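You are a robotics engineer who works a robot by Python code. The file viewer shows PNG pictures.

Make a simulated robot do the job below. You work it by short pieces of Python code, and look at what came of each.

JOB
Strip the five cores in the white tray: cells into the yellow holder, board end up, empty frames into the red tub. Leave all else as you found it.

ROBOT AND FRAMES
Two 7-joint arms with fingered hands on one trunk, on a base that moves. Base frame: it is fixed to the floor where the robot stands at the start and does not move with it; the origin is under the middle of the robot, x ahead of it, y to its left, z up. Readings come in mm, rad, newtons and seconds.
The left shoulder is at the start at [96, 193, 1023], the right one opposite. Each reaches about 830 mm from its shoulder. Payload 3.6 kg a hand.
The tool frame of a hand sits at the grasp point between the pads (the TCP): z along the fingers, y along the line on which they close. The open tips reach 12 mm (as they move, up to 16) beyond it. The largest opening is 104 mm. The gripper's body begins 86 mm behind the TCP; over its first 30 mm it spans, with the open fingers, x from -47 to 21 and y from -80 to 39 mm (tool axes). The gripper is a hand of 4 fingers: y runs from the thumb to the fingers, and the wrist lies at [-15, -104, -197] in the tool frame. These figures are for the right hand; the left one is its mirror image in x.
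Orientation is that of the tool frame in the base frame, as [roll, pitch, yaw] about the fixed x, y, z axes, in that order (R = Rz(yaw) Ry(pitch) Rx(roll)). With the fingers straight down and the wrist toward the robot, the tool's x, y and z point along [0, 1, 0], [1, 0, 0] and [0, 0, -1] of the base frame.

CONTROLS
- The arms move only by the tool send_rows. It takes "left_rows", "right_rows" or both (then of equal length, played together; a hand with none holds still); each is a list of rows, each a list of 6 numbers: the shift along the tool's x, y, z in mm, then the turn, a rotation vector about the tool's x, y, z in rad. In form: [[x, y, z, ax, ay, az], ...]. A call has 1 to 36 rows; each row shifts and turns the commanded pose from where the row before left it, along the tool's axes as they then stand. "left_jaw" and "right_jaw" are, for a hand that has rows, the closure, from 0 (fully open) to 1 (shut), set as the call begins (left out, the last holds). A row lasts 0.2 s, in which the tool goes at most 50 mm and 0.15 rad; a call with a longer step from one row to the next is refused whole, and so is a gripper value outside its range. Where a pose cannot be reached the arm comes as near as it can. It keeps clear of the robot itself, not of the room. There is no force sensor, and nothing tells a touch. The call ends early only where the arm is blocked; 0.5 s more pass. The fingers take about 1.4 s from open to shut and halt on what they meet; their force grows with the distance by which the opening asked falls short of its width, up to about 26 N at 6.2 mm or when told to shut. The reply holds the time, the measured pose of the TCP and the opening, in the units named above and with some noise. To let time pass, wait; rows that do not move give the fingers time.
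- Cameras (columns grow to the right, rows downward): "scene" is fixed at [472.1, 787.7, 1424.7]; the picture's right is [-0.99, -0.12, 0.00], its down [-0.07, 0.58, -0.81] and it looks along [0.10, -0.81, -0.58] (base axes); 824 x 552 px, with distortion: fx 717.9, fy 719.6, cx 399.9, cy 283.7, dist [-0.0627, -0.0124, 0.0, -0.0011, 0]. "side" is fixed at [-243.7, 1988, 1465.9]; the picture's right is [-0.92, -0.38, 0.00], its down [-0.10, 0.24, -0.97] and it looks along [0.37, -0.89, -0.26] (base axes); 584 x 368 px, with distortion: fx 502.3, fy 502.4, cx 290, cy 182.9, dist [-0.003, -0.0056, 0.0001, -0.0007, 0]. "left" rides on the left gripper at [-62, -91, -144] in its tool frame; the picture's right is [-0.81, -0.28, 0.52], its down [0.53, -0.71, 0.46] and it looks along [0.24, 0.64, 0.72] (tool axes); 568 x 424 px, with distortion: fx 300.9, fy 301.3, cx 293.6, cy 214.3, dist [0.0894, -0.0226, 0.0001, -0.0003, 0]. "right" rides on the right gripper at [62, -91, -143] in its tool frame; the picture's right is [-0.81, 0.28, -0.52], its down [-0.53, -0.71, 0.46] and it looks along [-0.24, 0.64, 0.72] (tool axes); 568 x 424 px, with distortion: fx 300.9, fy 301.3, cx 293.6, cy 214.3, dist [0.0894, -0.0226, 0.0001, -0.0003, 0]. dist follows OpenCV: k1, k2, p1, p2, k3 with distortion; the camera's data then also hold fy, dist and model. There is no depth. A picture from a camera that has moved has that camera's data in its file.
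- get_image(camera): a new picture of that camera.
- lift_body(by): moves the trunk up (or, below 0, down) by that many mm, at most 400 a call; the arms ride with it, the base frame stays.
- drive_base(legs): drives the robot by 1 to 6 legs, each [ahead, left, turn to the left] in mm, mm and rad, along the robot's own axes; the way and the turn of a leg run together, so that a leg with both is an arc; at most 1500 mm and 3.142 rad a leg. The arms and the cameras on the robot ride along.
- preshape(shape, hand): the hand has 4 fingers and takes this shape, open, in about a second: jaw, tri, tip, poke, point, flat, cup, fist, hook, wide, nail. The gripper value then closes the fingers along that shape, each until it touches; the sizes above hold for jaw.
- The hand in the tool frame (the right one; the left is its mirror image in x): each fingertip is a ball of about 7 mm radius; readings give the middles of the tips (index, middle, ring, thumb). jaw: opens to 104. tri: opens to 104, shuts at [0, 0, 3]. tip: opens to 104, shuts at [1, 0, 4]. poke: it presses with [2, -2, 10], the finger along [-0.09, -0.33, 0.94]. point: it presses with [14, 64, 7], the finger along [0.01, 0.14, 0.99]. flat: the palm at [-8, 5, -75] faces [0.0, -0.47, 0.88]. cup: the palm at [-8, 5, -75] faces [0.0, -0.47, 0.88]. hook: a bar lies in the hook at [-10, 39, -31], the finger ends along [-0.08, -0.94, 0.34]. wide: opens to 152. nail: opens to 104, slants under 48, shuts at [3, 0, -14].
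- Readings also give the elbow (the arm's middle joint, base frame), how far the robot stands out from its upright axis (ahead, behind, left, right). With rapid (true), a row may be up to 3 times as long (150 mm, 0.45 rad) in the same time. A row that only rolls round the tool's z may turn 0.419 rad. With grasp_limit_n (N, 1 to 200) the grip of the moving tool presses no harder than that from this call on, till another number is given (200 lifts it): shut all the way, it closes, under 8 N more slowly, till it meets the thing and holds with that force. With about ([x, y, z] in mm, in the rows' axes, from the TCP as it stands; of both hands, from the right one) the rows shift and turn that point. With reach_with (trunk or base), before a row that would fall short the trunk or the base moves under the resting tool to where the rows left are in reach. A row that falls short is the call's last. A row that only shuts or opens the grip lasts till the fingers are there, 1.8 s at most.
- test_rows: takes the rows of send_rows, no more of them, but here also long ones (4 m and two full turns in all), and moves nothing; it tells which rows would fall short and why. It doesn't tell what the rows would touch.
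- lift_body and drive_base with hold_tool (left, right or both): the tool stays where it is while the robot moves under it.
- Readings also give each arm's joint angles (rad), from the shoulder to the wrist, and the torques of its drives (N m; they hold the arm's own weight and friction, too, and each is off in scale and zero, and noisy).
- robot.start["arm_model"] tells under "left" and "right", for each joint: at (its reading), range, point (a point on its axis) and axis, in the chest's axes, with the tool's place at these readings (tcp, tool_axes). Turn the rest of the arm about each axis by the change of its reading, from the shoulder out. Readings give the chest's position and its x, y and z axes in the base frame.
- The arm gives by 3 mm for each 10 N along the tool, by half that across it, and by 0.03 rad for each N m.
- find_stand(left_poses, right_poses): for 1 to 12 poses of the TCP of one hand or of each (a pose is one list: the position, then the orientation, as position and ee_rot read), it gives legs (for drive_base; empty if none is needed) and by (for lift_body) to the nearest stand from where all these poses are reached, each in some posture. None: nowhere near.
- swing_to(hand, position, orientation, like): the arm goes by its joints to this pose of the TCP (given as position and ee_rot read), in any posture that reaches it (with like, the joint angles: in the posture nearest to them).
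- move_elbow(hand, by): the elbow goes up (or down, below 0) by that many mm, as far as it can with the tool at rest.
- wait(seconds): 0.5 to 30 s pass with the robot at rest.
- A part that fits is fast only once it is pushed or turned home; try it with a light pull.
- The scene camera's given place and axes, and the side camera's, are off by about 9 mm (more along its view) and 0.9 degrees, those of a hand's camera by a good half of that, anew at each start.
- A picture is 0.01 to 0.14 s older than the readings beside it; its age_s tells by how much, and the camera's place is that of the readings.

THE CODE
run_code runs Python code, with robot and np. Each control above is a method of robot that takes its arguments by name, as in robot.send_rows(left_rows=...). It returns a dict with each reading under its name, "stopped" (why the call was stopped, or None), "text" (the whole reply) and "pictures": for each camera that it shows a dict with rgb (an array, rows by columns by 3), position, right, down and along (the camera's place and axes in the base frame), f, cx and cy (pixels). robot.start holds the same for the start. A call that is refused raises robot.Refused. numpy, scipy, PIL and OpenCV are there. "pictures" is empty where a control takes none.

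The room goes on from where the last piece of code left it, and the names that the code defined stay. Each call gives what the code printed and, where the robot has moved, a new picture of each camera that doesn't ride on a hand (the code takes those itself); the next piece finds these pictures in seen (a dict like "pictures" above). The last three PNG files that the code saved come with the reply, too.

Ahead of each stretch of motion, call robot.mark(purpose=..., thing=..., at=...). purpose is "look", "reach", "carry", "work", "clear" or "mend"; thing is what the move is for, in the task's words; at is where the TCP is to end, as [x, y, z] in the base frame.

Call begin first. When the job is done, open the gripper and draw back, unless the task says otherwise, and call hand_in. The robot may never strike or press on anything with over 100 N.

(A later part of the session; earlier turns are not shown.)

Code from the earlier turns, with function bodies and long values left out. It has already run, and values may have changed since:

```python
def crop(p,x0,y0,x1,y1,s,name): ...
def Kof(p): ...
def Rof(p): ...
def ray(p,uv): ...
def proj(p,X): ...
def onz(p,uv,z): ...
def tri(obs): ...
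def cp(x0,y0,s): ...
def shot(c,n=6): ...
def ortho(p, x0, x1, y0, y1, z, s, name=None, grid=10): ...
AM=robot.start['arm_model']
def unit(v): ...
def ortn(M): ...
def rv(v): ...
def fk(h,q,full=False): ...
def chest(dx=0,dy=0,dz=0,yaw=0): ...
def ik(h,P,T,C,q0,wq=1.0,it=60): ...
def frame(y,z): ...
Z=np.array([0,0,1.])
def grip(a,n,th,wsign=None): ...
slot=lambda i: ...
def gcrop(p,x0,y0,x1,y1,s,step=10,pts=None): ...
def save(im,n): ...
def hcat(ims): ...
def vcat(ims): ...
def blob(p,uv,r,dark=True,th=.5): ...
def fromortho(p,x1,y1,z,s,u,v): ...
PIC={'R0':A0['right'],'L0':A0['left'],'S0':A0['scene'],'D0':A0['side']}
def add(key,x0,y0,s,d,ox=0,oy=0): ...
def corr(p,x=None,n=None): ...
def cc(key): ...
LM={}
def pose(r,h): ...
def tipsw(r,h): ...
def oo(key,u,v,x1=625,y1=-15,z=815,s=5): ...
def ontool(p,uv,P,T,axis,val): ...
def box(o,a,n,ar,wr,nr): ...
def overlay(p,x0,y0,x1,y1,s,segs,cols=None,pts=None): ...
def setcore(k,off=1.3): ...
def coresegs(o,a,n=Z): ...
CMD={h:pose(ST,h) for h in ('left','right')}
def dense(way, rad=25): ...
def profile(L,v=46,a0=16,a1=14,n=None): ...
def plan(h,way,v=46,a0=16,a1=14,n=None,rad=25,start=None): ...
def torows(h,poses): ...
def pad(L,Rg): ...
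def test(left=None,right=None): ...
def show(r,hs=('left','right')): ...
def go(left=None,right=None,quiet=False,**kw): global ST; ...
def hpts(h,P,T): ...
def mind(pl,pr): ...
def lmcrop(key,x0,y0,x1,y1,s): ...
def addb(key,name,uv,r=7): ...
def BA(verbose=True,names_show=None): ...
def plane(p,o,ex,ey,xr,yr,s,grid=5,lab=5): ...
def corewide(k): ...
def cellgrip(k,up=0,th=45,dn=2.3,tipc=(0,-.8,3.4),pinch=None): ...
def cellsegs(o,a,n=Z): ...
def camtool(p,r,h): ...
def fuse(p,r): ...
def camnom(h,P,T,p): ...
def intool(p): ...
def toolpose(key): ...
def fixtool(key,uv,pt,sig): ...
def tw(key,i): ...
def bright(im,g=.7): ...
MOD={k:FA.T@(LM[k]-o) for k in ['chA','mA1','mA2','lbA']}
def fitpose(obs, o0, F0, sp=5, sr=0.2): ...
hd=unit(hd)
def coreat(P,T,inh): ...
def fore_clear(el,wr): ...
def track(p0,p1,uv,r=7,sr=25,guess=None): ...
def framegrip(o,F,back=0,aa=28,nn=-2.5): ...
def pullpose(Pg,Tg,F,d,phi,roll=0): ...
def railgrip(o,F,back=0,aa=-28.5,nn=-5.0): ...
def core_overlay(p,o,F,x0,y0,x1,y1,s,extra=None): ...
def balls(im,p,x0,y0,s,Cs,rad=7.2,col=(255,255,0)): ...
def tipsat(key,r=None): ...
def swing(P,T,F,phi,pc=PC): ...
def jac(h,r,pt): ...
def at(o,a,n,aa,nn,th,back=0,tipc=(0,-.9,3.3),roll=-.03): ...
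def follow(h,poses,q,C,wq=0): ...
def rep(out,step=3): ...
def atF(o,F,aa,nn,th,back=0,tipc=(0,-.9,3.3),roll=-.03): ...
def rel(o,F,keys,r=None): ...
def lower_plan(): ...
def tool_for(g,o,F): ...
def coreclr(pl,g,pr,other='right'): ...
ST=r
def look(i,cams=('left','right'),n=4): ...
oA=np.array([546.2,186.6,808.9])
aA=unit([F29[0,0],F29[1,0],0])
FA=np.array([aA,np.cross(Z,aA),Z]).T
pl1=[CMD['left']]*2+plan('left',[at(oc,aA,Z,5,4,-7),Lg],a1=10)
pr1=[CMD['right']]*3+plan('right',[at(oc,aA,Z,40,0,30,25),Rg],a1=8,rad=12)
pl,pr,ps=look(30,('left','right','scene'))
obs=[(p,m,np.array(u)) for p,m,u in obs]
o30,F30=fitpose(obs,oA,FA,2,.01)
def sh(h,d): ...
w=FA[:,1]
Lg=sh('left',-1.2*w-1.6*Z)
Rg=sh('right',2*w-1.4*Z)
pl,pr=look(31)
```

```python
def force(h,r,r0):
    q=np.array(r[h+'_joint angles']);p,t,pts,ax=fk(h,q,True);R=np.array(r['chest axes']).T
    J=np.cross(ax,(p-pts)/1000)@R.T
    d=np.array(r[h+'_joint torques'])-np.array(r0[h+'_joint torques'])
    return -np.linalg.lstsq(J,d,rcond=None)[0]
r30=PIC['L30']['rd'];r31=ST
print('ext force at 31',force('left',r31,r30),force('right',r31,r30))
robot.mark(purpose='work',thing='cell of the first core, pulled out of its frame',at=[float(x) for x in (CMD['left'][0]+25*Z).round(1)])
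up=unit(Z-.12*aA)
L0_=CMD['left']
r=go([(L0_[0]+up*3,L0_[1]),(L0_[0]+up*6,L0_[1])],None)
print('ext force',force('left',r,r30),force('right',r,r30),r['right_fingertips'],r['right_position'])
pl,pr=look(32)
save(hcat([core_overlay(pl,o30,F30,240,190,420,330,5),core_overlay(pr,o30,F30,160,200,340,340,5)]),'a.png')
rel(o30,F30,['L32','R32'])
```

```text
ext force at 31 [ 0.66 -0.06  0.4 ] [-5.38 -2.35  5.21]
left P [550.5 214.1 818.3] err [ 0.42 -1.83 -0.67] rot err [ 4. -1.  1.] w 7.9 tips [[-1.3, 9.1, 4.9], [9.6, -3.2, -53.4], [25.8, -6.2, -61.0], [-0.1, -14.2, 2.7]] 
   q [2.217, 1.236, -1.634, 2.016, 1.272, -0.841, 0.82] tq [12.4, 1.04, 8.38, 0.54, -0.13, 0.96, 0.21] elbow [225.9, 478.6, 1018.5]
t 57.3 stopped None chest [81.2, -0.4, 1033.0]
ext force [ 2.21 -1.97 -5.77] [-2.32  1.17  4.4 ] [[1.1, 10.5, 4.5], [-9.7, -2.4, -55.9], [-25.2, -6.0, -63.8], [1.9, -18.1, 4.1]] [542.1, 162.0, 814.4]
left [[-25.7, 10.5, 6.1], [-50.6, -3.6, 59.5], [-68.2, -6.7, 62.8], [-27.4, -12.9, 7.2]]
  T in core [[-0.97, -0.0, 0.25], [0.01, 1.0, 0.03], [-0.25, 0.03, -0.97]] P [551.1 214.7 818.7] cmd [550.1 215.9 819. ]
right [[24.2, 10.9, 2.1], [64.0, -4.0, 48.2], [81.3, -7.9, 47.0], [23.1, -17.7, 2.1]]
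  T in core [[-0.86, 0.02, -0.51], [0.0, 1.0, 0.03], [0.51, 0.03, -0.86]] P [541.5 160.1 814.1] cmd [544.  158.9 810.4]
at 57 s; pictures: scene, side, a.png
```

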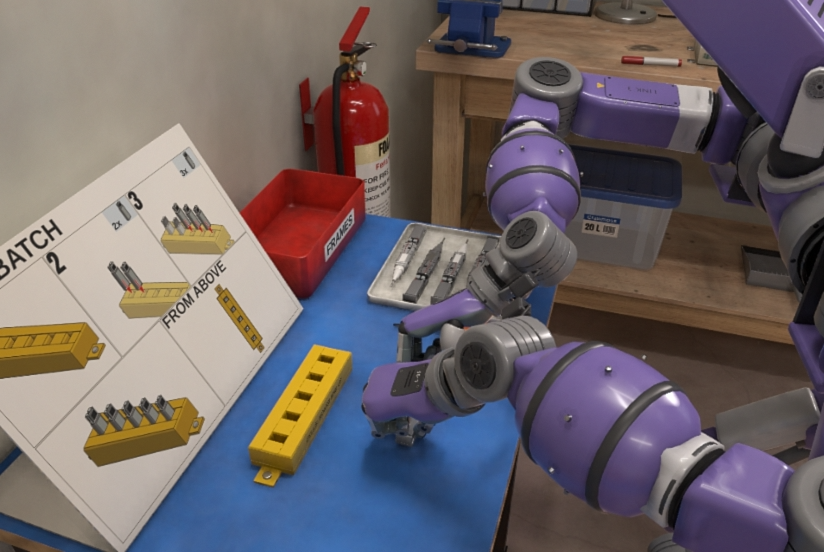

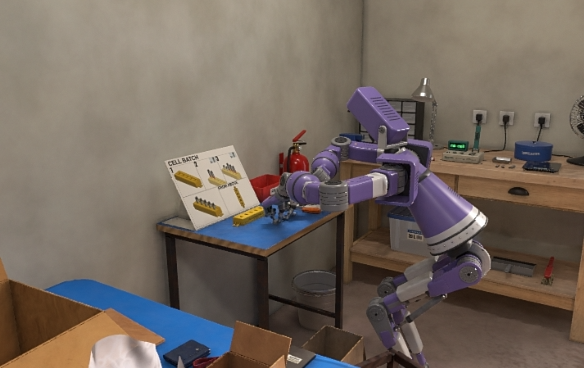

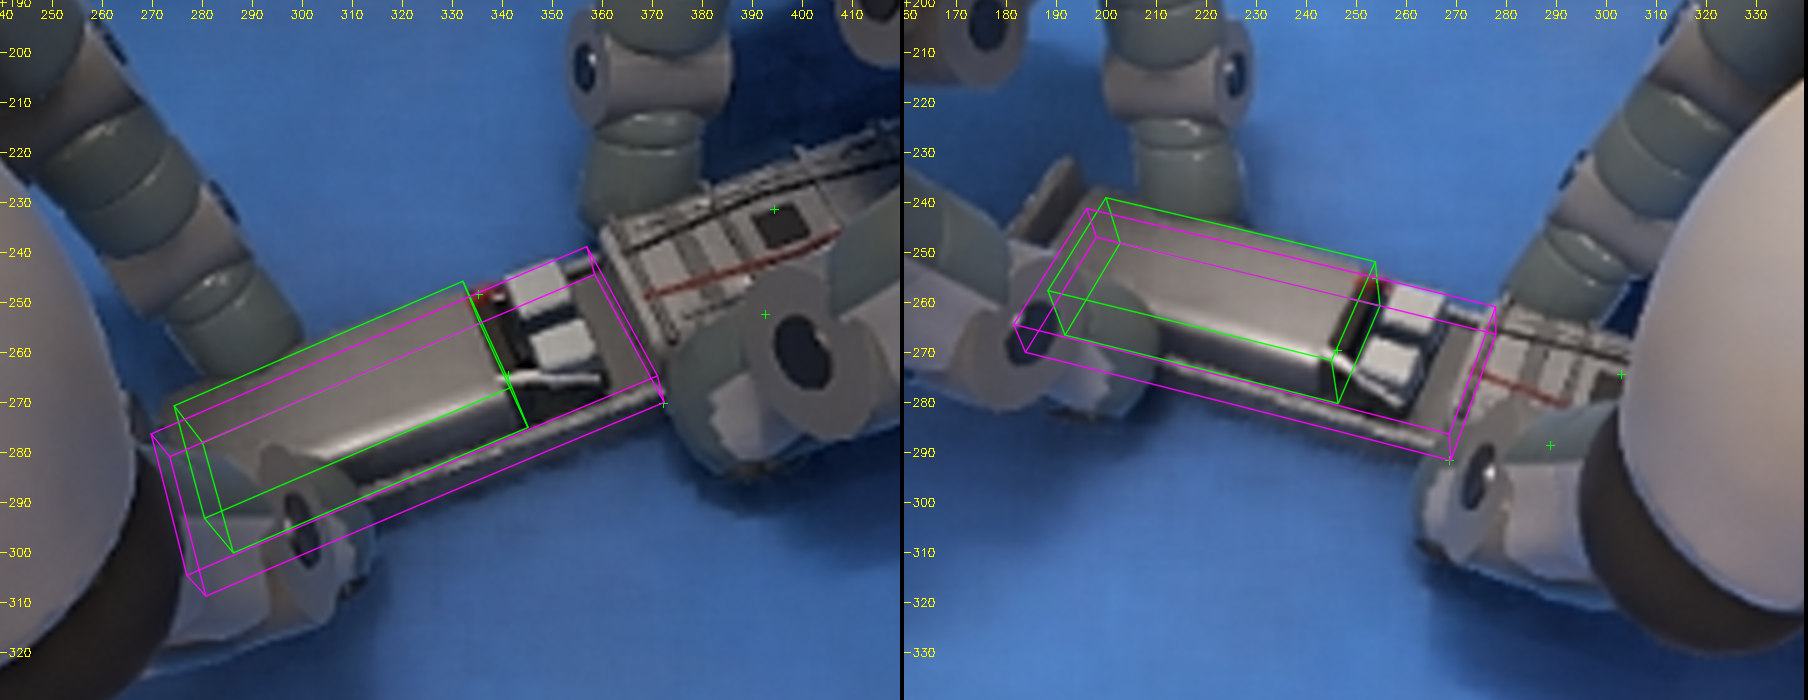

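```python
save(hcat([gcrop(pl,260,220,410,320,6),gcrop(pr,170,220,310,310,6)]),'a.png')
obs=[(pl,MOD['white'],(339.5,265.5)),(pl,MOD['chA'],(395.7,234.7)),(pl,MOD['red'],(335,249.5)),
(pr,MOD['white'],(245.5,270.5)),(pr,MOD['red'],(252,257))]
obs=[(p,m,np.array(u)) for p,m,u in obs]
o32,F32=fitpose(obs,o30+[-1.5,0,1.5],F30,2,.05);print(o32,F32)
rel(o32,F32,['L32','R32'])
for k in ['L5','L6','L7','L8','L9','L11','L12','L13','L14']:
    if 'rd' in PIC[k]: print(k,PIC[k]['rd']['left_fingertips'],PIC[k]['rd']['left_gripper_width'])
```

```text
res px [ 0.9  0.4 -0.4  0.   0.2  0.3 -0.9 -0.4  0.9 -0.7] sd [0.36 0.15 0.53] [1.5  1.63 0.85]
[544.48 187.77 809.06] [[-0.19  0.98  0.04]
 [-0.98 -0.19 -0.02]
 [-0.01 -0.05  1.  ]]
left [[-25.5, 10.6, 5.6], [-51.2, -6.5, 57.8], [-68.8, -10.3, 60.5], [-26.5, -12.8, 5.7]]
  T in core [[-0.96, -0.03, 0.27], [-0.01, 1.0, 0.08], [-0.27, 0.07, -0.96]] P [551.1 214.7 818.7] cmd [550.1 215.9 819. ]
right [[24.4, 12.7, 2.9], [63.6, -3.0, 49.2], [81.0, -6.4, 48.3], [24.2, -15.9, 1.6]]
  T in core [[-0.87, -0.01, -0.49], [-0.04, 1.0, 0.06], [0.49, 0.07, -0.87]] P [541.5 160.1 814.1] cmd [544.  158.9 810.4]
L5 [[-2.0, 12.7, 3.9], [7.8, -2.9, -59.0], [25.6, -2.9, -65.5], [-2.8, -13.3, 1.9]] 12.9
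L6 [[-2.0, 12.7, 3.9], [7.8, -2.9, -59.0], [25.6, -2.9, -65.5], [-2.8, -13.3, 1.9]] 12.9
L7 [[-2.5, 11.0, 3.9], [7.8, -2.9, -59.0], [25.6, -2.9, -65.5], [-0.4, -13.8, 2.3]] 12.8
L8 [[-0.9, 10.5, 3.3], [7.8, -2.9, -59.0], [25.6, -2.9, -65.5], [-1.3, -13.1, 1.8]] 12.2
L9 [[-1.1, 11.6, 2.4], [8.3, -2.3, -59.5], [25.6, -2.9, -65.5], [0.4, -13.9, 2.3]] 14.0
L11 [[-0.1, 10.6, 2.4], [8.3, -3.4, -59.2], [25.6, -2.9, -65.5], [-0.2, -13.9, 1.6]] 14.5
L12 [[-2.5, 10.2, 2.9], [8.3, -3.4, -59.2], [25.6, -2.9, -65.5], [-0.5, -14.0, 2.5]] 13.9
L13 [[-0.1, 9.8, 3.0], [8.3, -3.4, -59.2], [25.6, -2.9, -65.5], [-1.5, -12.4, 2.0]] 12.8
L14 [[-2.5, 1.7, -0.4], [8.3, -3.4, -59.2], [25.6, -2.9, -65.5], [-1.5, -6.4, -0.7]] 12.7
at 57 s; pictures: a.png
```

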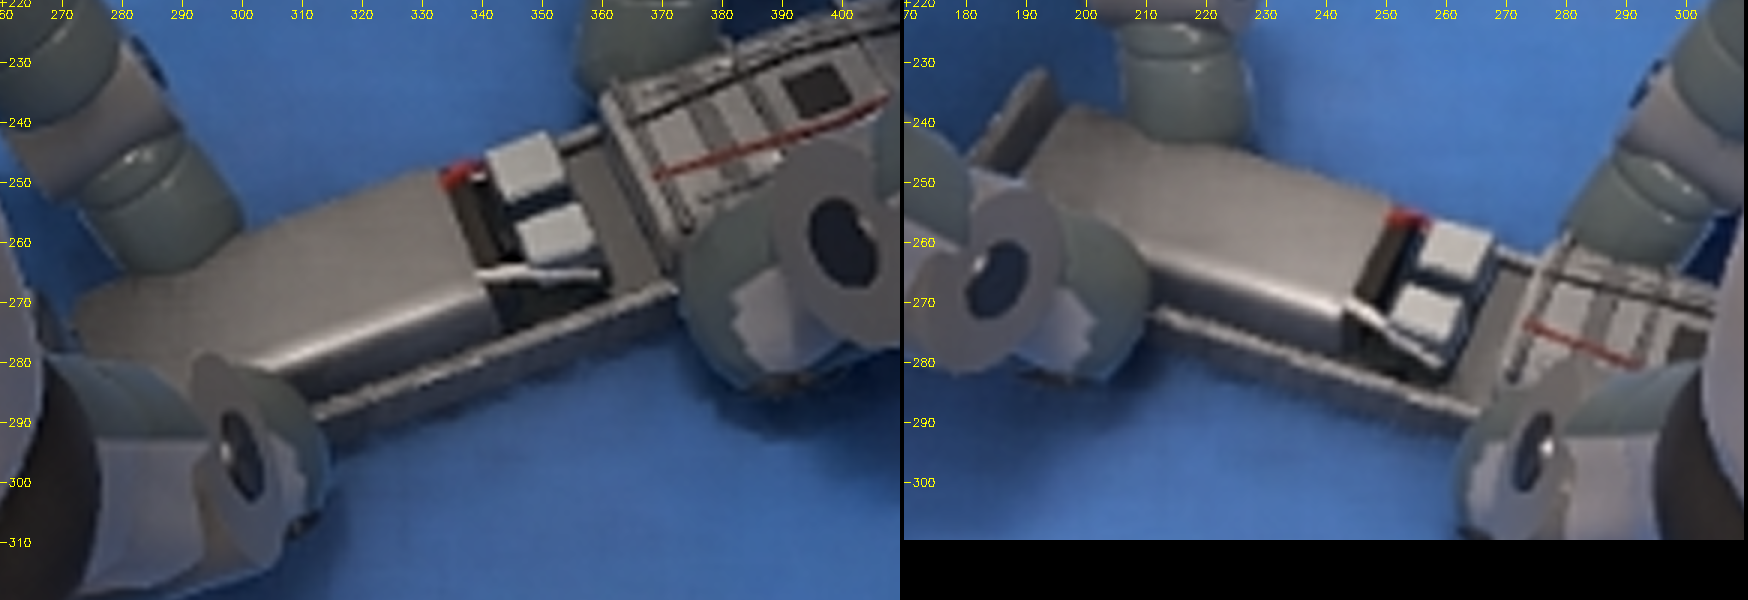

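```python
r32=ST
r=go([(L0_[0]+up*10,L0_[1])],None)
print('ext force',force('left',r,r30),force('right',r,r30),r['right_fingertips'],r['right_position'])
pl,pr=look(33)
save(hcat([gcrop(pl,260,220,410,320,6),gcrop(pr,170,220,310,310,6)]),'a.png')
rel(o30,F30,['L33','R33'])
```

```text
left P [549.7 214.8 822.2] err [-0.45 -1.6  -0.74] rot err [ 4. -2.  0.] w 7.3 tips [[-1.3, 9.1, 4.9], [8.9, -3.6, -55.2], [25.0, -4.6, -61.9], [-0.1, -14.2, 2.7]] 
   q [2.222, 1.237, -1.627, 2.018, 1.281, -0.852, 0.817] tq [13.26, 0.59, 9.34, 0.87, 0.04, 1.12, 0.18] elbow [227.7, 478.1, 1020.8]
t 58.0 stopped None chest [81.1, -0.4, 1033.0]
ext force [ 2.57 -1.13 -7.86] [-2.14  1.76  7.06] [[1.1, 10.5, 4.5], [-8.8, -1.8, -59.4], [-26.3, -4.8, -65.4], [1.9, -18.1, 4.1]] [542.6, 161.1, 814.5]
left [[-25.2, 8.9, 10.1], [-49.8, -5.7, 65.4], [-67.0, -6.9, 67.9], [-26.8, -14.5, 11.2]]
  T in core [[-0.97, -0.0, 0.25], [0.0, 1.0, 0.03], [-0.25, 0.03, -0.97]] P [549.5 214.4 822.7] cmd [550.2 216.4 822.9]
right [[23.3, 10.2, 2.7], [64.2, -4.2, 52.2], [82.2, -7.4, 48.3], [22.3, -18.4, 2.7]]
  T in core [[-0.86, 0.02, -0.51], [0.0, 1.0, 0.03], [0.51, 0.03, -0.86]] P [541.  161.1 814.6] cmd [544.  158.9 810.4]
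at 58 s; pictures: scene, side, a.png
```

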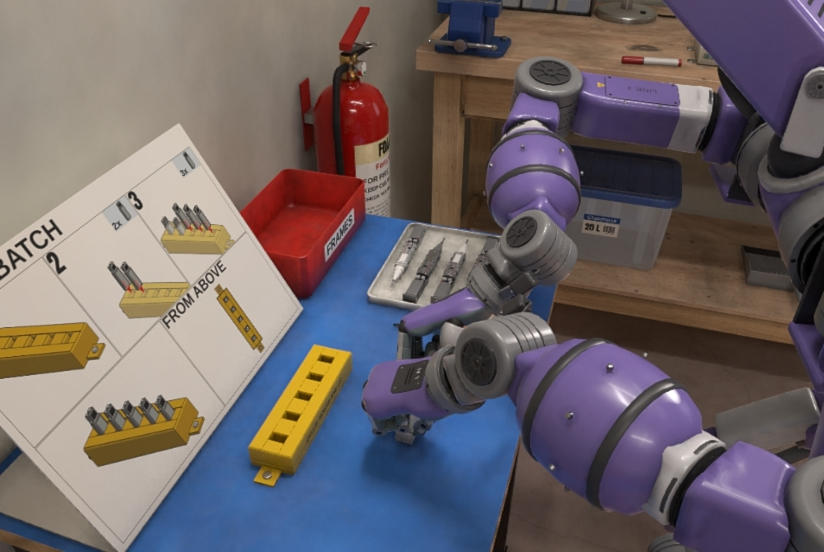

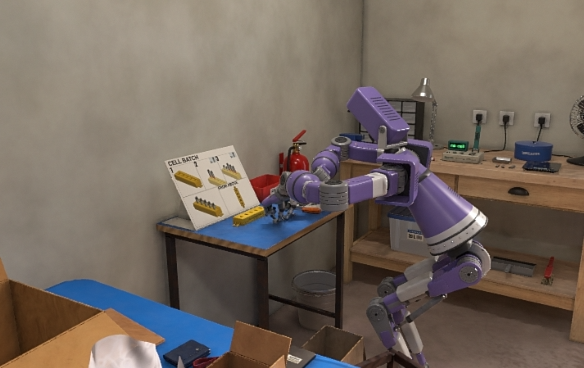

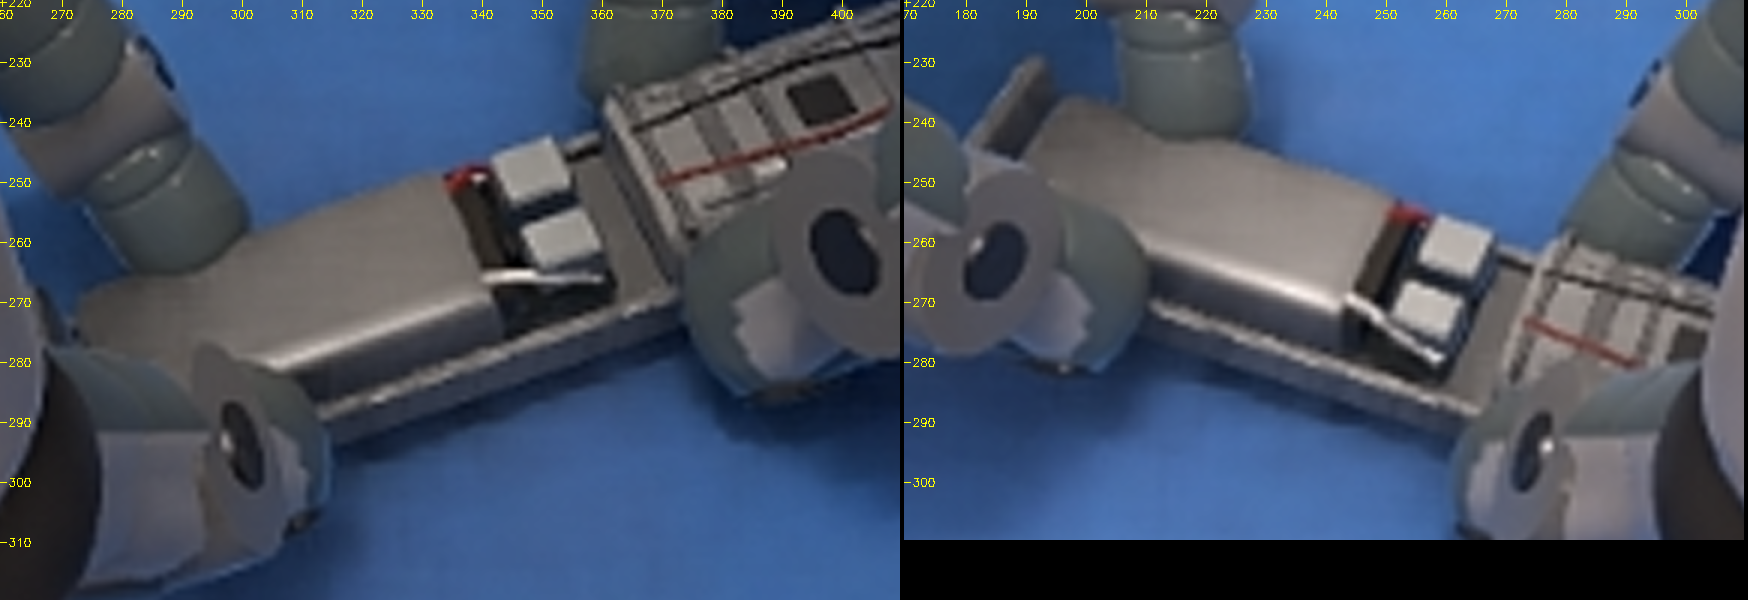

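```python
R0_=CMD['right'];dn=unit(-Z-.15*aA)
r=go([(L0_[0]+up*12,L0_[1]),(L0_[0]+up*14,L0_[1])],[(R0_[0]+dn*2.5,R0_[1]),(R0_[0]+dn*5,R0_[1])])
print('ext force',force('left',r,r30),force('right',r,r30))
pl,pr=look(34)
save(hcat([gcrop(pl,260,220,410,320,6),gcrop(pr,170,210,310,310,6)]),'a.png')
rel(o30,F30,['L34','R34'])
```

```text
left P [550.3 216.1 827.7] err [ 0.07 -0.78  0.79] rot err [ 3. -3. -0.] w 6.6 tips [[-1.3, 9.1, 4.9], [8.3, -1.5, -59.1], [23.9, -3.9, -66.0], [-0.9, -16.1, 3.2]] 
   q [2.224, 1.234, -1.623, 2.007, 1.293, -0.855, 0.806] tq [9.99, 0.07, 6.75, 0.88, -0.16, 0.74, 0.23] elbow [227.0, 479.2, 1025.9]
right P [542.8 161.7 811.8] err [-1.33  2.04  6.36] rot err [6. 1. 3.] w 7.4 tips [[1.1, 10.5, 4.5], [-8.8, -1.8, -59.4], [-26.3, -4.8, -65.4], [3.0, -18.0, 4.2]] 
   q [2.318, 0.145, -1.841, 1.805, 0.745, -1.143, 2.307] tq [9.36, -0.48, 1.96, -0.29, 0.64, -0.39, -0.28] elbow [406.6, -210.0, 1047.0]
t 59.7 stopped None chest [78.3, -0.1, 1034.9]
ext force [ 0.69  0.18 -0.27] [-2.65 -1.62 11.13]
left [[-26.6, 10.6, 16.3], [-51.7, -2.0, 75.6], [-68.5, -4.5, 78.3], [-27.4, -14.6, 17.0]]
  T in core [[-0.97, -0.0, 0.25], [0.01, 1.0, 0.03], [-0.25, 0.03, -0.97]] P [551.4 215.7 828.9] cmd [550.2 216.9 826.9]
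right [[22.4, 12.5, 0.1], [63.4, -1.6, 49.7], [81.4, -4.8, 45.8], [20.5, -16.0, 0.7]]
  T in core [[-0.86, 0.02, -0.51], [0.0, 1.0, 0.03], [0.51, 0.02, -0.86]] P [543.4 161.5 812.1] cmd [544.1 159.7 805.4]
at 60 s; pictures: scene, side, a.png
```

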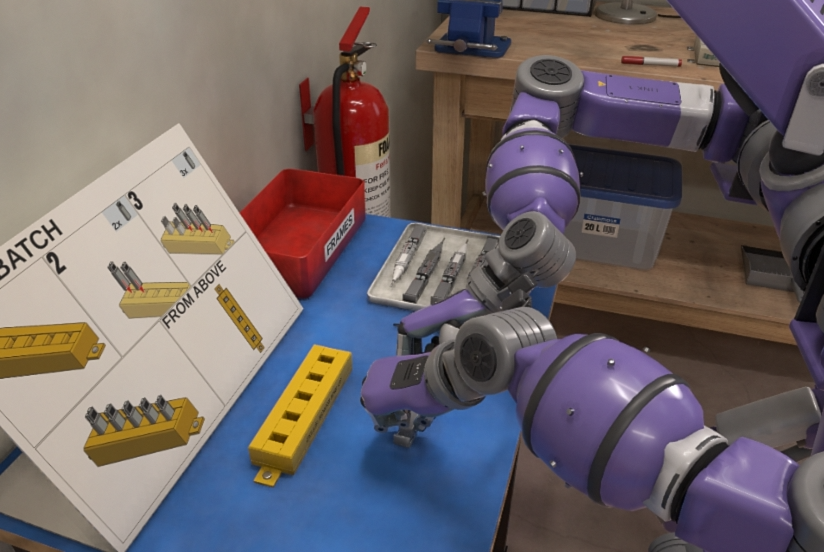

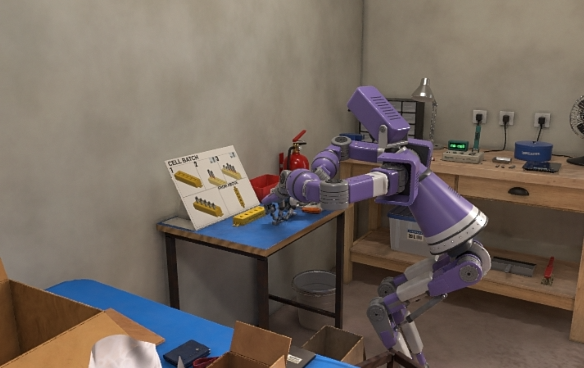

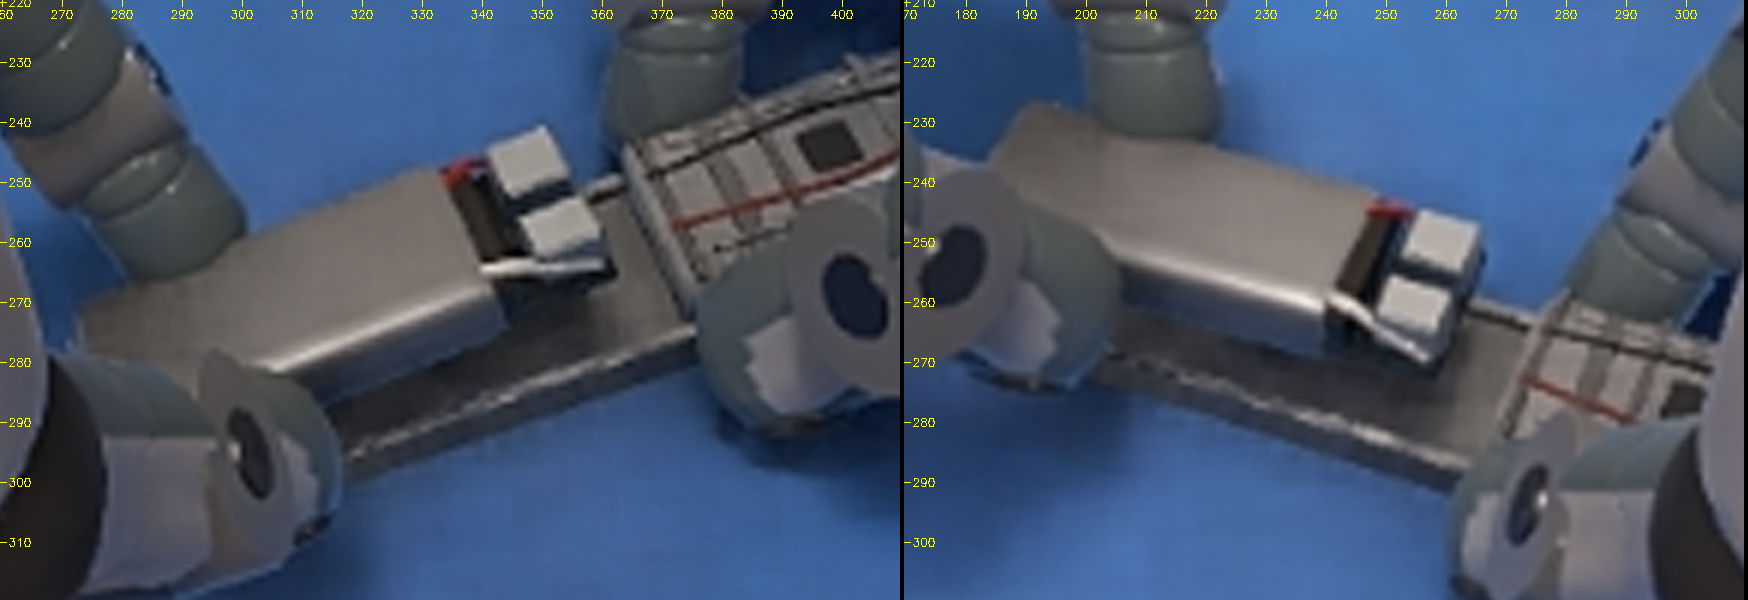

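```python
l30,r30p=cc('L30'),cc('R30')
save(hcat([gcrop(l30,325,230,375,275,16,5),gcrop(r30p,240,242,280,282,18,5)]),'a.png')
save(hcat([gcrop(pl,325,232,375,277,16,5),gcrop(pr,232,236,272,276,18,5)]),'b.png')
```

```text
at 60 s; pictures: a.png, b.png
```

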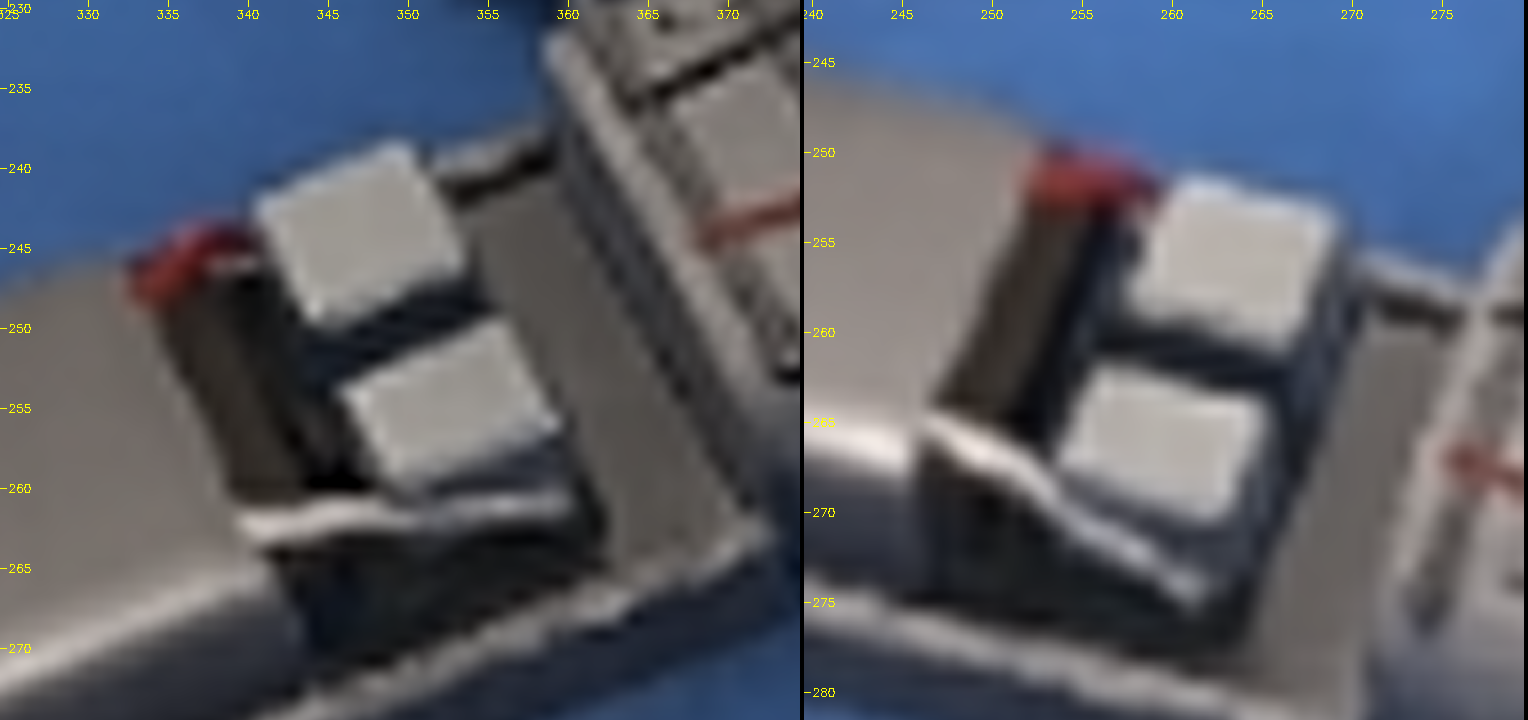

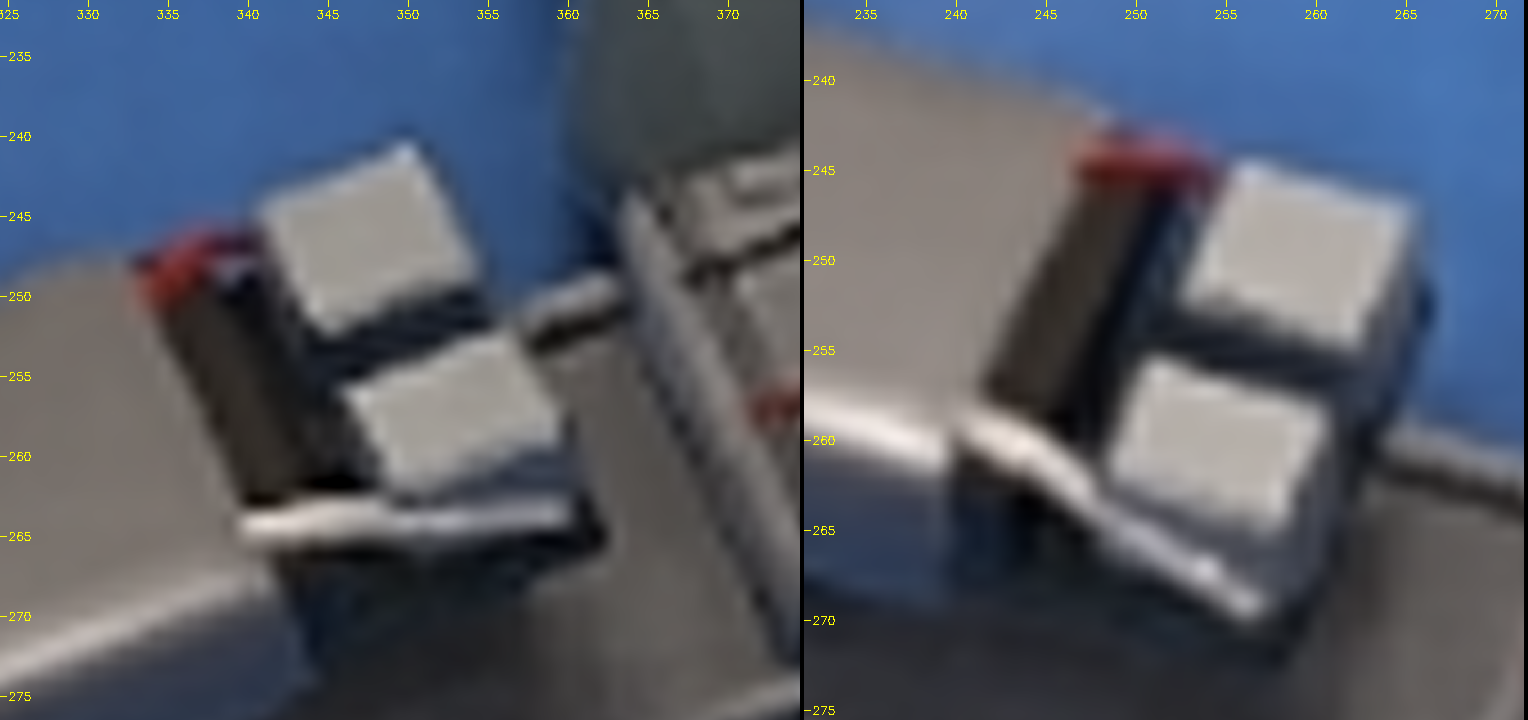

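```python
MC={}
for k,ul,ur in [('cf',(347.0,244.0),(263.2,255.6)),('cn',(352.6,254.9),(259.3,265.6)),('white',(339.8,262.3),(246.9,265.2)),('red',(333.9,247.0),(253.2,251.6)),('wend',(359.3,260.7),(261.3,274.3))]:
    X,e=tri([(l30,ul),(r30p,ur)]);MC[k]=(X-o30)@F30;print(k,MC[k],e)
for k,ur in [('tn',(188.5,253.7)),('tf',(200.4,236.5))]:
    MC[k]=(onz(r30p,ur,o30[2]+4.2)-o30)@F30;print(k,MC[k])
obs=[(pl,MC['cf'],(347.4,246.4)),(pl,MC['cn'],(352.8,257.3)),(pl,MC['white'],(340.1,264.3)),(pl,MC['red'],(334.2,249.0)),(pl,MC['wend'],(359.5,263.3)),
(pr,MC['cf'],(258.9,249.6)),(pr,MC['cn'],(254.5,260.4)),(pr,MC['white'],(240.8,259.3)),(pr,MC['red'],(247.8,244.5)),(pr,MC['wend'],(256.3,269.2)),(pr,MC['tf'],(191.5,227))]
obs=[(p,m,np.array(u)) for p,m,u in obs]
oc34,Fc34=fitpose(obs,o30+[0,0,11],F30,5,.1);print(oc34,Fc34)
rel(oc34,Fc34,['L34'])
```

```text
cf [7.97 1.41 7.59] [0.27 0.27]
cn [ 8.03 -6.05  7.4 ] [0.34 0.34]
white [ 0.16 -6.3   5.37] [0.05 0.05]
red [0.72 3.37 6.64] [0.08 0.08]
wend [10.13 -8.74  3.24] [0.1 0.1]
tn [-37.7   -7.67   4.49]
tf [-37.     6.67   4.51]
res px [-0.  -0.4  0.1 -0.2 -0.2  0.4 -0.1  0.   0.1  0.2 -0.1 -0.1 -0.3 -0.1  0.2 -0.2  0.4  0.1  0.1  0.2 -0.1  0. ] sd [0.3  0.12 0.35] [0.93 1.75 0.38]
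[543.58 189.21 823.19] [[-0.16  0.99 -0.01]
 [-0.99 -0.16 -0.02]
 [-0.02  0.01  1.  ]]
left [[-25.0, 12.7, 0.9], [-51.7, 0.3, 59.5], [-68.6, -2.4, 61.8], [-25.6, -12.6, 1.8]]
  T in core [[-0.96, -0.01, 0.28], [-0.0, 1.0, 0.03], [-0.28, 0.02, -0.96]] P [551.4 215.7 828.9] cmd [550.2 216.9 826.9]
at 60 s; pictures: none, as the robot has not moved
```

```python
PL,TL=CMD['left'];PL=PL+[.3,-.6,1.2]
oc=np.array([543.5,189.0,821.5])
gC=(TL.T@(oc-PL),TL.T@np.array([aA,np.cross(Z,aA),Z]).T);print(gC)
C=(np.array(ST['chest position']),ortn(np.array(ST['chest axes']).T))
def cellF(phi,s=-1,yaw=0):
    phi=np.radians(phi);h=rv([0,0,yaw])@unit(hd)*s;a=h*np.cos(phi)+Z*np.sin(phi);n=Z*np.cos(phi)-h*np.sin(phi);return np.array([a,np.cross(n,a),n]).T
qL=np.array(ST['left_joint angles']);qR=np.array(ST['right_joint angles'])
for th,phi in [(90,40),(90,50),(80,35),(80,45),(70,35)]:
    for o in [np.array([585,165,890.]),np.array([600,130,890.])]:
        F=cellF(phi);Lh=tool_for(gC,o,F);Rh=atF(o,F,-6,-.4,th)
        a=follow('left',plan('left',[Lh]),qL,C,1)[-1];b=follow('right',plan('right',[Rh]),qR,C,1)[-1]
        Fi=cellF(90);oi=LM['s2']+Z*16;Ri=atF(oi,Fi,-6,-.4,th);c=follow('right',plan('right',[Ri],start=Rh),b[0],C,1)[-1]
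        print(th,phi,o,mind([Lh],[Rh]),'L',a[0],round(a[1],1),round(a[2],2),round(fore_clear(a[3][3],a[3][5])),'R',b[0],round(b[1],1),round(b[2],2),'ins',c[0],round(c[1],1),round(c[2],2))
print(AM['left']['range'])
```

```text
(array([-25.38,  -2.95,  13.56]), array([[-0.97,  0.  , -0.26],
       [-0.01,  1.  ,  0.03],
       [ 0.26,  0.03, -0.97]]))
90 40 [585. 165. 890.] [-4.] L [ 1.88  1.16 -1.28  1.61  2.25 -0.69  0.22] 0.0 0.61 175 R [ 2.13  0.29 -1.55  1.8   0.57 -1.02  2.27] 0.0 0.7 ins [ 2.24 -0.4  -1.59  0.26  1.01 -1.24  1.1 ] 168.7 0.0
90 40 [600. 130. 890.] [-4.] L [ 1.9   1.08 -1.29  1.6   2.15 -0.65  0.33] 0.0 0.71 175 R [ 2.14  0.39 -1.56  1.81  0.6  -0.95  2.22] 0.0 0.7 ins [ 2.24 -0.4  -1.6   0.26  1.02 -1.24  1.1 ] 168.6 0.0
90 50 [585. 165. 890.] [-4.] L [ 1.7   1.14 -1.14  1.55  2.45 -0.7   0.08] 0.0 0.41 140 R [ 2.23  0.23 -1.58  1.73  0.74 -1.12  2.14] 0.0 0.63 ins [ 2.24 -0.4  -1.59  0.26  1.02 -1.24  1.1 ] 168.6 0.0
90 50 [600. 130. 890.] [-4.] L [ 1.73  1.05 -1.15  1.55  2.35 -0.65  0.17] 0.0 0.51 140 R [ 2.24  0.33 -1.59  1.75  0.77 -1.06  2.09] 0.0 0.73 ins [ 2.24 -0.4  -1.6   0.26  1.03 -1.24  1.1 ] 168.5 0.0
80 35 [585. 165. 890.] [-4.] L [ 1.96  1.17 -1.34  1.64  2.14 -0.7   0.3 ] 0.0 0.72 192 R [ 2.18  0.26 -1.57  1.76  0.66 -1.07  2.21] 0.0 0.66 ins [ 2.23 -0.4  -1.62  0.04  0.97 -1.3   0.96] 316.5 0.0
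80 35 [600. 130. 890.] [-4.] L [ 1.98  1.08 -1.35  1.63  2.04 -0.66  0.41] 0.0 0.83 191 R [ 2.19  0.36 -1.58  1.79  0.69 -1.    2.16] 0.0 0.73 ins [ 2.23 -0.4  -1.61  0.03  0.99 -1.25  0.89] 286.4 0.0
80 45 [585. 165. 890.] [-4.] L [ 1.8   1.15 -1.23  1.58  2.36 -0.69  0.14] 0.0 0.5 158 R [ 2.28  0.18 -1.6   1.68  0.82 -1.16  2.08] 0.0 0.58 ins [ 2.23 -0.4  -1.62  0.03  0.99 -1.25  0.9 ] 287.9 0.0
80 45 [600. 130. 890.] [-4.] L [ 1.82  1.07 -1.24  1.58  2.26 -0.64  0.24] 0.0 0.6 158 R [ 2.28  0.28 -1.6   1.71  0.84 -1.11  2.03] 0.0 0.68 ins [ 2.25 -0.4  -1.65  0.29  0.98 -1.39  1.07] 203.8 0.0
70 35 [585. 165. 890.] [-4.] L [ 1.96  1.17 -1.34  1.64  2.14 -0.7   0.3 ] 0.0 0.72 192 R [ 2.28  0.18 -1.59  1.68  0.82 -1.17  2.07] 0.0 0.58 ins [ 2.22 -0.4  -1.68  0.04  0.92 -1.44  0.91] 361.4 0.0
70 35 [600. 130. 890.] [-4.] L [ 1.98  1.08 -1.35  1.63  2.04 -0.66  0.41] 0.0 0.83 191 R [ 2.28  0.28 -1.6   1.71  0.84 -1.11  2.03] 0.0 0.68 ins [ 2.22 -0.4  -1.68  0.04  0.92 -1.44  0.91] 361.4 0.0
[[-1.15192, 2.96706], [-0.40143, 2.56563], [-2.56563, 2.56563], [0.03491, 2.51327], [-2.86234, 2.86234], [-2.00713, 2.00713], [-3.00197, 3.00197]]
at 60 s; pictures: none, as the robot has not moved
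```

```python
C=(np.array(ST['chest position']),ortn(np.array(ST['chest axes']).T))
Fi=cellF(90)
def chain(h,poses,q,st):
    o=follow(h,plan(h,poses,start=st),q,C,1);return o[-1][0],max(x[1] for x in o),min(x[2] for x in o),min(fore_clear(x[3][3],x[3][5]) for x in o),min(abs(x[0][5]) for x in o)
for s in ['s0','s1','s2']:
    for th in [90,100,110,120,130]:
        Ri=atF(LM[s]+Z*16,Fi,-6,-.4,th);Rup=(Ri[0]+Z*40,Ri[1])
        c=chain('right',[Rup,Ri],qR,CMD['right']);print(s,th,c[0],np.round(c[1:],2))
for s in ['s0','s1','s2','s3','s4']:
    for th in [40,60,90,110]:
        Li=atF(LM[s]+Z*16,Fi,-6,-.4,th);Lup=(Li[0]+Z*40,Li[1])
        c=chain('left',[Lup,Li],qL,CMD['left']);print('L',s,th,c[0],np.round(c[1:],2))
```

```text
s0 90 [ 2.31 -0.18 -1.71  0.93  1.09 -1.33  1.37] [  0.     0.22 176.15   1.17]
s0 100 [ 2.31 -0.04 -1.7   1.12  1.06 -1.22  1.53] [  0.     0.36 177.33   1.16]
s0 110 [ 2.27  0.08 -1.68  1.27  0.99 -1.1   1.67] [  0.     0.48 175.31   1.1 ]
s0 120 [ 2.22  0.18 -1.65  1.38  0.89 -0.98  1.81] [  0.     0.57 173.22   0.98]
s0 130 [ 2.15  0.27 -1.62  1.47  0.77 -0.86  1.95] [  0.     0.58 171.06   0.86]
s1 90 [ 2.28 -0.35 -1.69  0.64  1.09 -1.29  1.26] [  0.     0.05 176.15   1.16]
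s1 100 [ 2.28 -0.17 -1.67  0.93  1.05 -1.21  1.46] [  0.     0.23 174.8    1.16]
s1 110 [ 2.25 -0.04 -1.65  1.11  0.99 -1.1   1.63] [  0.     0.36 173.18   1.1 ]
s1 120 [ 2.21  0.07 -1.65  1.25  0.9  -0.98  1.79] [  0.     0.47 173.21   0.98]
s1 130 [ 2.15  0.16 -1.62  1.35  0.77 -0.86  1.94] [  0.     0.56 171.05   0.86]
s2 90 [ 2.25 -0.4  -1.64  0.27  1.07 -1.24  1.11] [168.99   0.   176.15   1.16]
s2 100 [ 2.26 -0.35 -1.65  0.65  1.07 -1.17  1.36] [  0.     0.05 174.72   1.16]
s2 110 [ 2.24 -0.18 -1.64  0.92  1.   -1.08  1.57] [  0.     0.22 173.12   1.08]
s2 120 [ 2.19 -0.06 -1.62  1.09  0.91 -0.97  1.74] [  0.     0.35 171.47   0.97]
s2 130 [ 2.13  0.04 -1.59  1.21  0.78 -0.85  1.9 ] [  0.     0.44 169.77   0.85]
L s0 40 [ 1.9   0.85 -1.28  1.33  2.03 -0.69  0.28] [  0.     0.55 152.75   0.69]
L s0 60 [ 2.08  0.83 -1.44  1.46  1.59 -0.77  0.59] [  0.     0.55 198.31   0.77]
L s0 90 [ 2.22  0.68 -1.54  1.57  1.1  -1.11  0.82] [  0.     0.53 215.57   0.89]
L s0 110 [ 2.26  0.54 -1.62  1.58  0.89 -1.35  0.84] [  0.     0.52 215.73   0.9 ]
L s1 40 [ 1.89  0.86 -1.25  1.24  2.11 -0.77  0.16] [  0.     0.55 152.77   0.74]
L s1 60 [ 2.08  0.86 -1.44  1.39  1.7  -0.78  0.45] [  0.     0.57 199.03   0.78]
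L s1 90 [ 2.22  0.74 -1.54  1.54  1.14 -1.07  0.73] [  0.     0.55 217.23   0.89]
L s1 110 [ 2.25  0.62 -1.61  1.58  0.89 -1.31  0.78] [  0.     0.53 215.73   0.9 ]
L s2 40 [ 1.88  0.86 -1.22  1.14  2.18 -0.85  0.05] [  0.     0.56 152.75   0.76]
L s2 60 [ 2.08  0.89 -1.42  1.32  1.79 -0.81  0.31] [  0.     0.57 198.73   0.81]
L s2 90 [ 2.21  0.8  -1.53  1.51  1.19 -1.04  0.64] [  0.     0.55 217.27   0.89]
L s2 110 [ 2.24  0.68 -1.6   1.57  0.9  -1.26  0.71] [  0.     0.53 215.73   0.9 ]
L s3 40 [ 1.89  0.85 -1.18  0.99  2.22 -0.95 -0.06] [  0.     0.56 152.77   0.76]
L s3 60 [ 2.07  0.9  -1.4   1.21  1.88 -0.86  0.17] [  0.     0.58 198.38   0.83]
L s3 90 [ 2.21  0.84 -1.53  1.45  1.24 -1.01  0.53] [  0.     0.56 217.23   0.89]
L s3 110 [ 2.23  0.74 -1.58  1.55  0.92 -1.21  0.63] [  0.     0.53 215.73   0.89]
L s4 40 [ 1.91  0.81 -1.15  0.81  2.25 -1.06 -0.17] [  0.     0.57 152.76   0.77]
L s4 60 [ 2.05  0.89 -1.36  1.09  1.94 -0.92  0.04] [  0.     0.57 197.17   0.83]
L s4 90 [ 2.2   0.87 -1.5   1.38  1.3  -0.99  0.41] [  0.     0.56 215.57   0.88]
L s4 110 [ 2.22  0.8  -1.57  1.51  0.94 -1.16  0.55] [  0.     0.54 215.73   0.89]
at 60 s; pictures: none, as the robot has not moved
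```

```python
TUB=np.array([775,-157,0.]);td=unit([41.5,241,0]);tw=np.cross(td,Z)
def tubpose(s,woff,z,th=30,aa=23):   # s=-1: nose to the right
    a=td*s;o=TUB+tw*woff+Z*z-a*44.5;return at(o,a,Z,aa,0,th)
tubR=tubpose(-1,12,830);print(tubR[0])
upR=(tubR[0]+Z*75,tubR[1])
qT=chain('right',[(CMD['right'][0]+[0,-20,60],CMD['right'][1]),upR,tubR,upR],qR,CMD['right']);print(qT)
res=[]
for th in [115]:
  for phi in [40,50,60]:
    for psi in [0,20,40]:
      for o in [np.array([590,150,900.]),np.array([620,110,910.])]:
        F=rv(unit(hd)*np.radians(psi))@cellF(phi);Lh=tool_for(gC,o,F);Rh=atF(o,F,-6,-.4,th)
        a=chain('left',[Lh],qL,CMD['left']);b=chain('right',[Rh],qT[0],upR)
        Ri=atF(LM['s2']+Z*16,Fi,-6,-.4,th);c=chain('right',[Ri],b[0],Rh)
        print(th,phi,psi,o,mind([Lh],[Rh]),'L',a[0],np.round(a[1:],2),'R',b[0],np.round(b[1:],2),np.round(c[1:],2))
```

```text
[ 790.98 -139.62  832.88]
(array([ 2.22,  0.46, -1.39,  0.84,  1.47, -0.89,  0.72]), np.float64(7.088266777388524e-13), np.float64(0.5738585056706563), np.float64(179.4352184868843), np.float64(0.7784049542680467))
115 40 0 [590. 150. 900.] [-4.] L [ 1.91  1.13 -1.29  1.62  2.2  -0.68  0.29] [  0.     0.53 184.72   0.67] R [ 1.57  0.35 -1.11  1.86  0.17 -0.78  2.22] [ 0.    0.65 64.45  0.68] [ 0.    0.28 68.21  0.8 ]
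115 40 0 [620. 110. 910.] [-4.] L [ 1.95  0.99 -1.28  1.54  2.09 -0.68  0.41] [  0.     0.54 188.92   0.68] R [ 1.62  0.45 -1.09  1.82  0.32 -0.67  2.16] [ 0.    0.7  89.25  0.63] [ 0.    0.28 92.76  0.71]
115 40 20 [590. 150. 900.] [-4.] L [ 2.04  1.03 -1.34  1.46  2.12 -1.01  0.59] [  0.     0.54 208.55   0.85] R [ 1.74  0.38 -1.18  1.83  0.56 -0.86  2.36] [  0.     0.64 107.11   0.77] [  0.     0.28 108.48   0.88]
115 40 20 [620. 110. 910.] [-4.] L [ 2.07  0.88 -1.33  1.36  2.06 -1.02  0.65] [  0.     0.55 210.25   0.86] R [ 1.81  0.48 -1.2   1.77  0.72 -0.75  2.27] [  0.     0.73 134.33   0.72] [  0.     0.29 135.6    0.78]
115 40 40 [590. 150. 900.] [-4.] L [ 2.11  0.87 -1.35  1.22  2.12 -1.36  0.77] [  0.     0.54 213.44   0.87] R [ 1.9   0.39 -1.26  1.73  0.98 -0.86  2.43] [  0.     0.58 146.1    0.84] [  0.     0.29 145.77   0.89]
115 40 40 [620. 110. 910.] [-4.] L [ 2.13  0.72 -1.34  1.08  2.09 -1.37  0.79] [  0.     0.54 213.88   0.87] R [ 1.95  0.47 -1.27  1.66  1.16 -0.8   2.27] [  0.     0.74 167.02   0.8 ] [  0.     0.29 167.46   0.82]
115 50 0 [590. 150. 900.] [-4.] L [ 1.74  1.11 -1.15  1.57  2.4  -0.68  0.15] [  0.     0.46 150.24   0.64] R [ 1.76  0.37 -1.23  1.87  0.33 -0.91  2.19] [  0.     0.65 108.2    0.76] [  0.     0.28 110.7    0.94]
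115 50 0 [620. 110. 910.] [-4.] L [ 1.8   0.98 -1.16  1.5   2.27 -0.66  0.27] [  0.     0.54 157.58   0.64] R [ 1.81  0.47 -1.22  1.82  0.46 -0.8   2.12] [  0.     0.69 130.59   0.72] [  0.     0.28 132.48   0.83]
115 50 20 [590. 150. 900.] [-4.] L [ 1.93  1.06 -1.28  1.48  2.26 -0.92  0.55] [  0.     0.54 182.74   0.83] R [ 1.91  0.38 -1.28  1.77  0.77 -0.92  2.25] [  0.     0.74 148.94   0.85] [  0.     0.29 150.09   0.94]
115 50 20 [620. 110. 910.] [-4.] L [ 1.96  0.92 -1.27  1.39  2.18 -0.92  0.63] [  0.     0.54 185.98   0.84] R [ 1.97  0.47 -1.29  1.71  0.92 -0.83  2.12] [  0.     0.76 170.03   0.81] [  0.     0.29 170.61   0.86]
115 50 40 [590. 150. 900.] [-4.] L [ 2.01  0.95 -1.3   1.31  2.2  -1.23  0.83] [  0.     0.54 198.79   0.86] R [ 2.01  0.37 -1.32  1.62  1.22 -0.92  2.2 ] [  0.     0.75 175.07   0.9 ] [  0.     0.29 175.96   0.94]
115 50 40 [620. 110. 910.] [-4.] L [ 2.04  0.8  -1.29  1.2   2.15 -1.24  0.88] [  0.     0.54 200.65   0.87] R [ 2.04  0.43 -1.3   1.54  1.37 -0.9   2.03] [  0.     0.75 188.61   0.9 ] [  0.     0.29 189.34   0.92]
115 60 0 [590. 150. 900.] [-4.] L [ 1.54  1.06 -0.96  1.51  2.53 -0.71  0.06] [  0.     0.32 113.83   0.62] R [ 1.92  0.35 -1.33  1.84  0.49 -1.03  2.13] [  0.     0.67 148.23   0.82] [  0.     0.29 150.43   1.05]
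115 60 0 [620. 110. 910.] [-4.] L [ 1.62  0.93 -0.99  1.45  2.41 -0.68  0.17] [  0.     0.45 122.6    0.62] R [ 1.96  0.45 -1.32  1.8   0.6  -0.93  2.04] [  0.     0.71 166.76   0.81] [  0.     0.29 167.57   0.95]
115 60 20 [590. 150. 900.] [-4.] L [ 1.77  1.08 -1.17  1.5   2.38 -0.84  0.51] [  0.     0.48 149.79   0.79] R [ 2.04  0.34 -1.35  1.7   0.95 -1.    2.11] [  0.     0.75 181.59   0.89] [  0.     0.29 182.02   1.01]
115 60 20 [620. 110. 910.] [-4.] L [ 1.82  0.94 -1.17  1.42  2.28 -0.83  0.61] [  0.     0.54 157.45   0.8 ] R [ 2.08  0.43 -1.34  1.64  1.09 -0.94  1.96] [  0.     0.75 196.63   0.89] [  0.     0.29 196.17   0.96]
115 60 40 [590. 150. 900.] [-4.] L [ 1.91  1.02 -1.25  1.41  2.28 -1.09  0.88] [  0.     0.53 178.     0.86] R [ 2.09  0.31 -1.33  1.49  1.39 -1.03  1.98] [  0.     0.71 193.1    0.91] [  0.     0.29 194.66   1.04]
115 60 40 [620. 110. 910.] [-4.] L [ 1.94  0.88 -1.24  1.32  2.21 -1.09  0.94] [  0.     0.54 180.89   0.86] R [ 2.11  0.36 -1.31  1.4   1.5  -1.05  1.82] [  0.     0.75 202.34   0.91] [  0.     0.29 202.96   1.05]
at 60 s; pictures: none, as the robot has not moved
```

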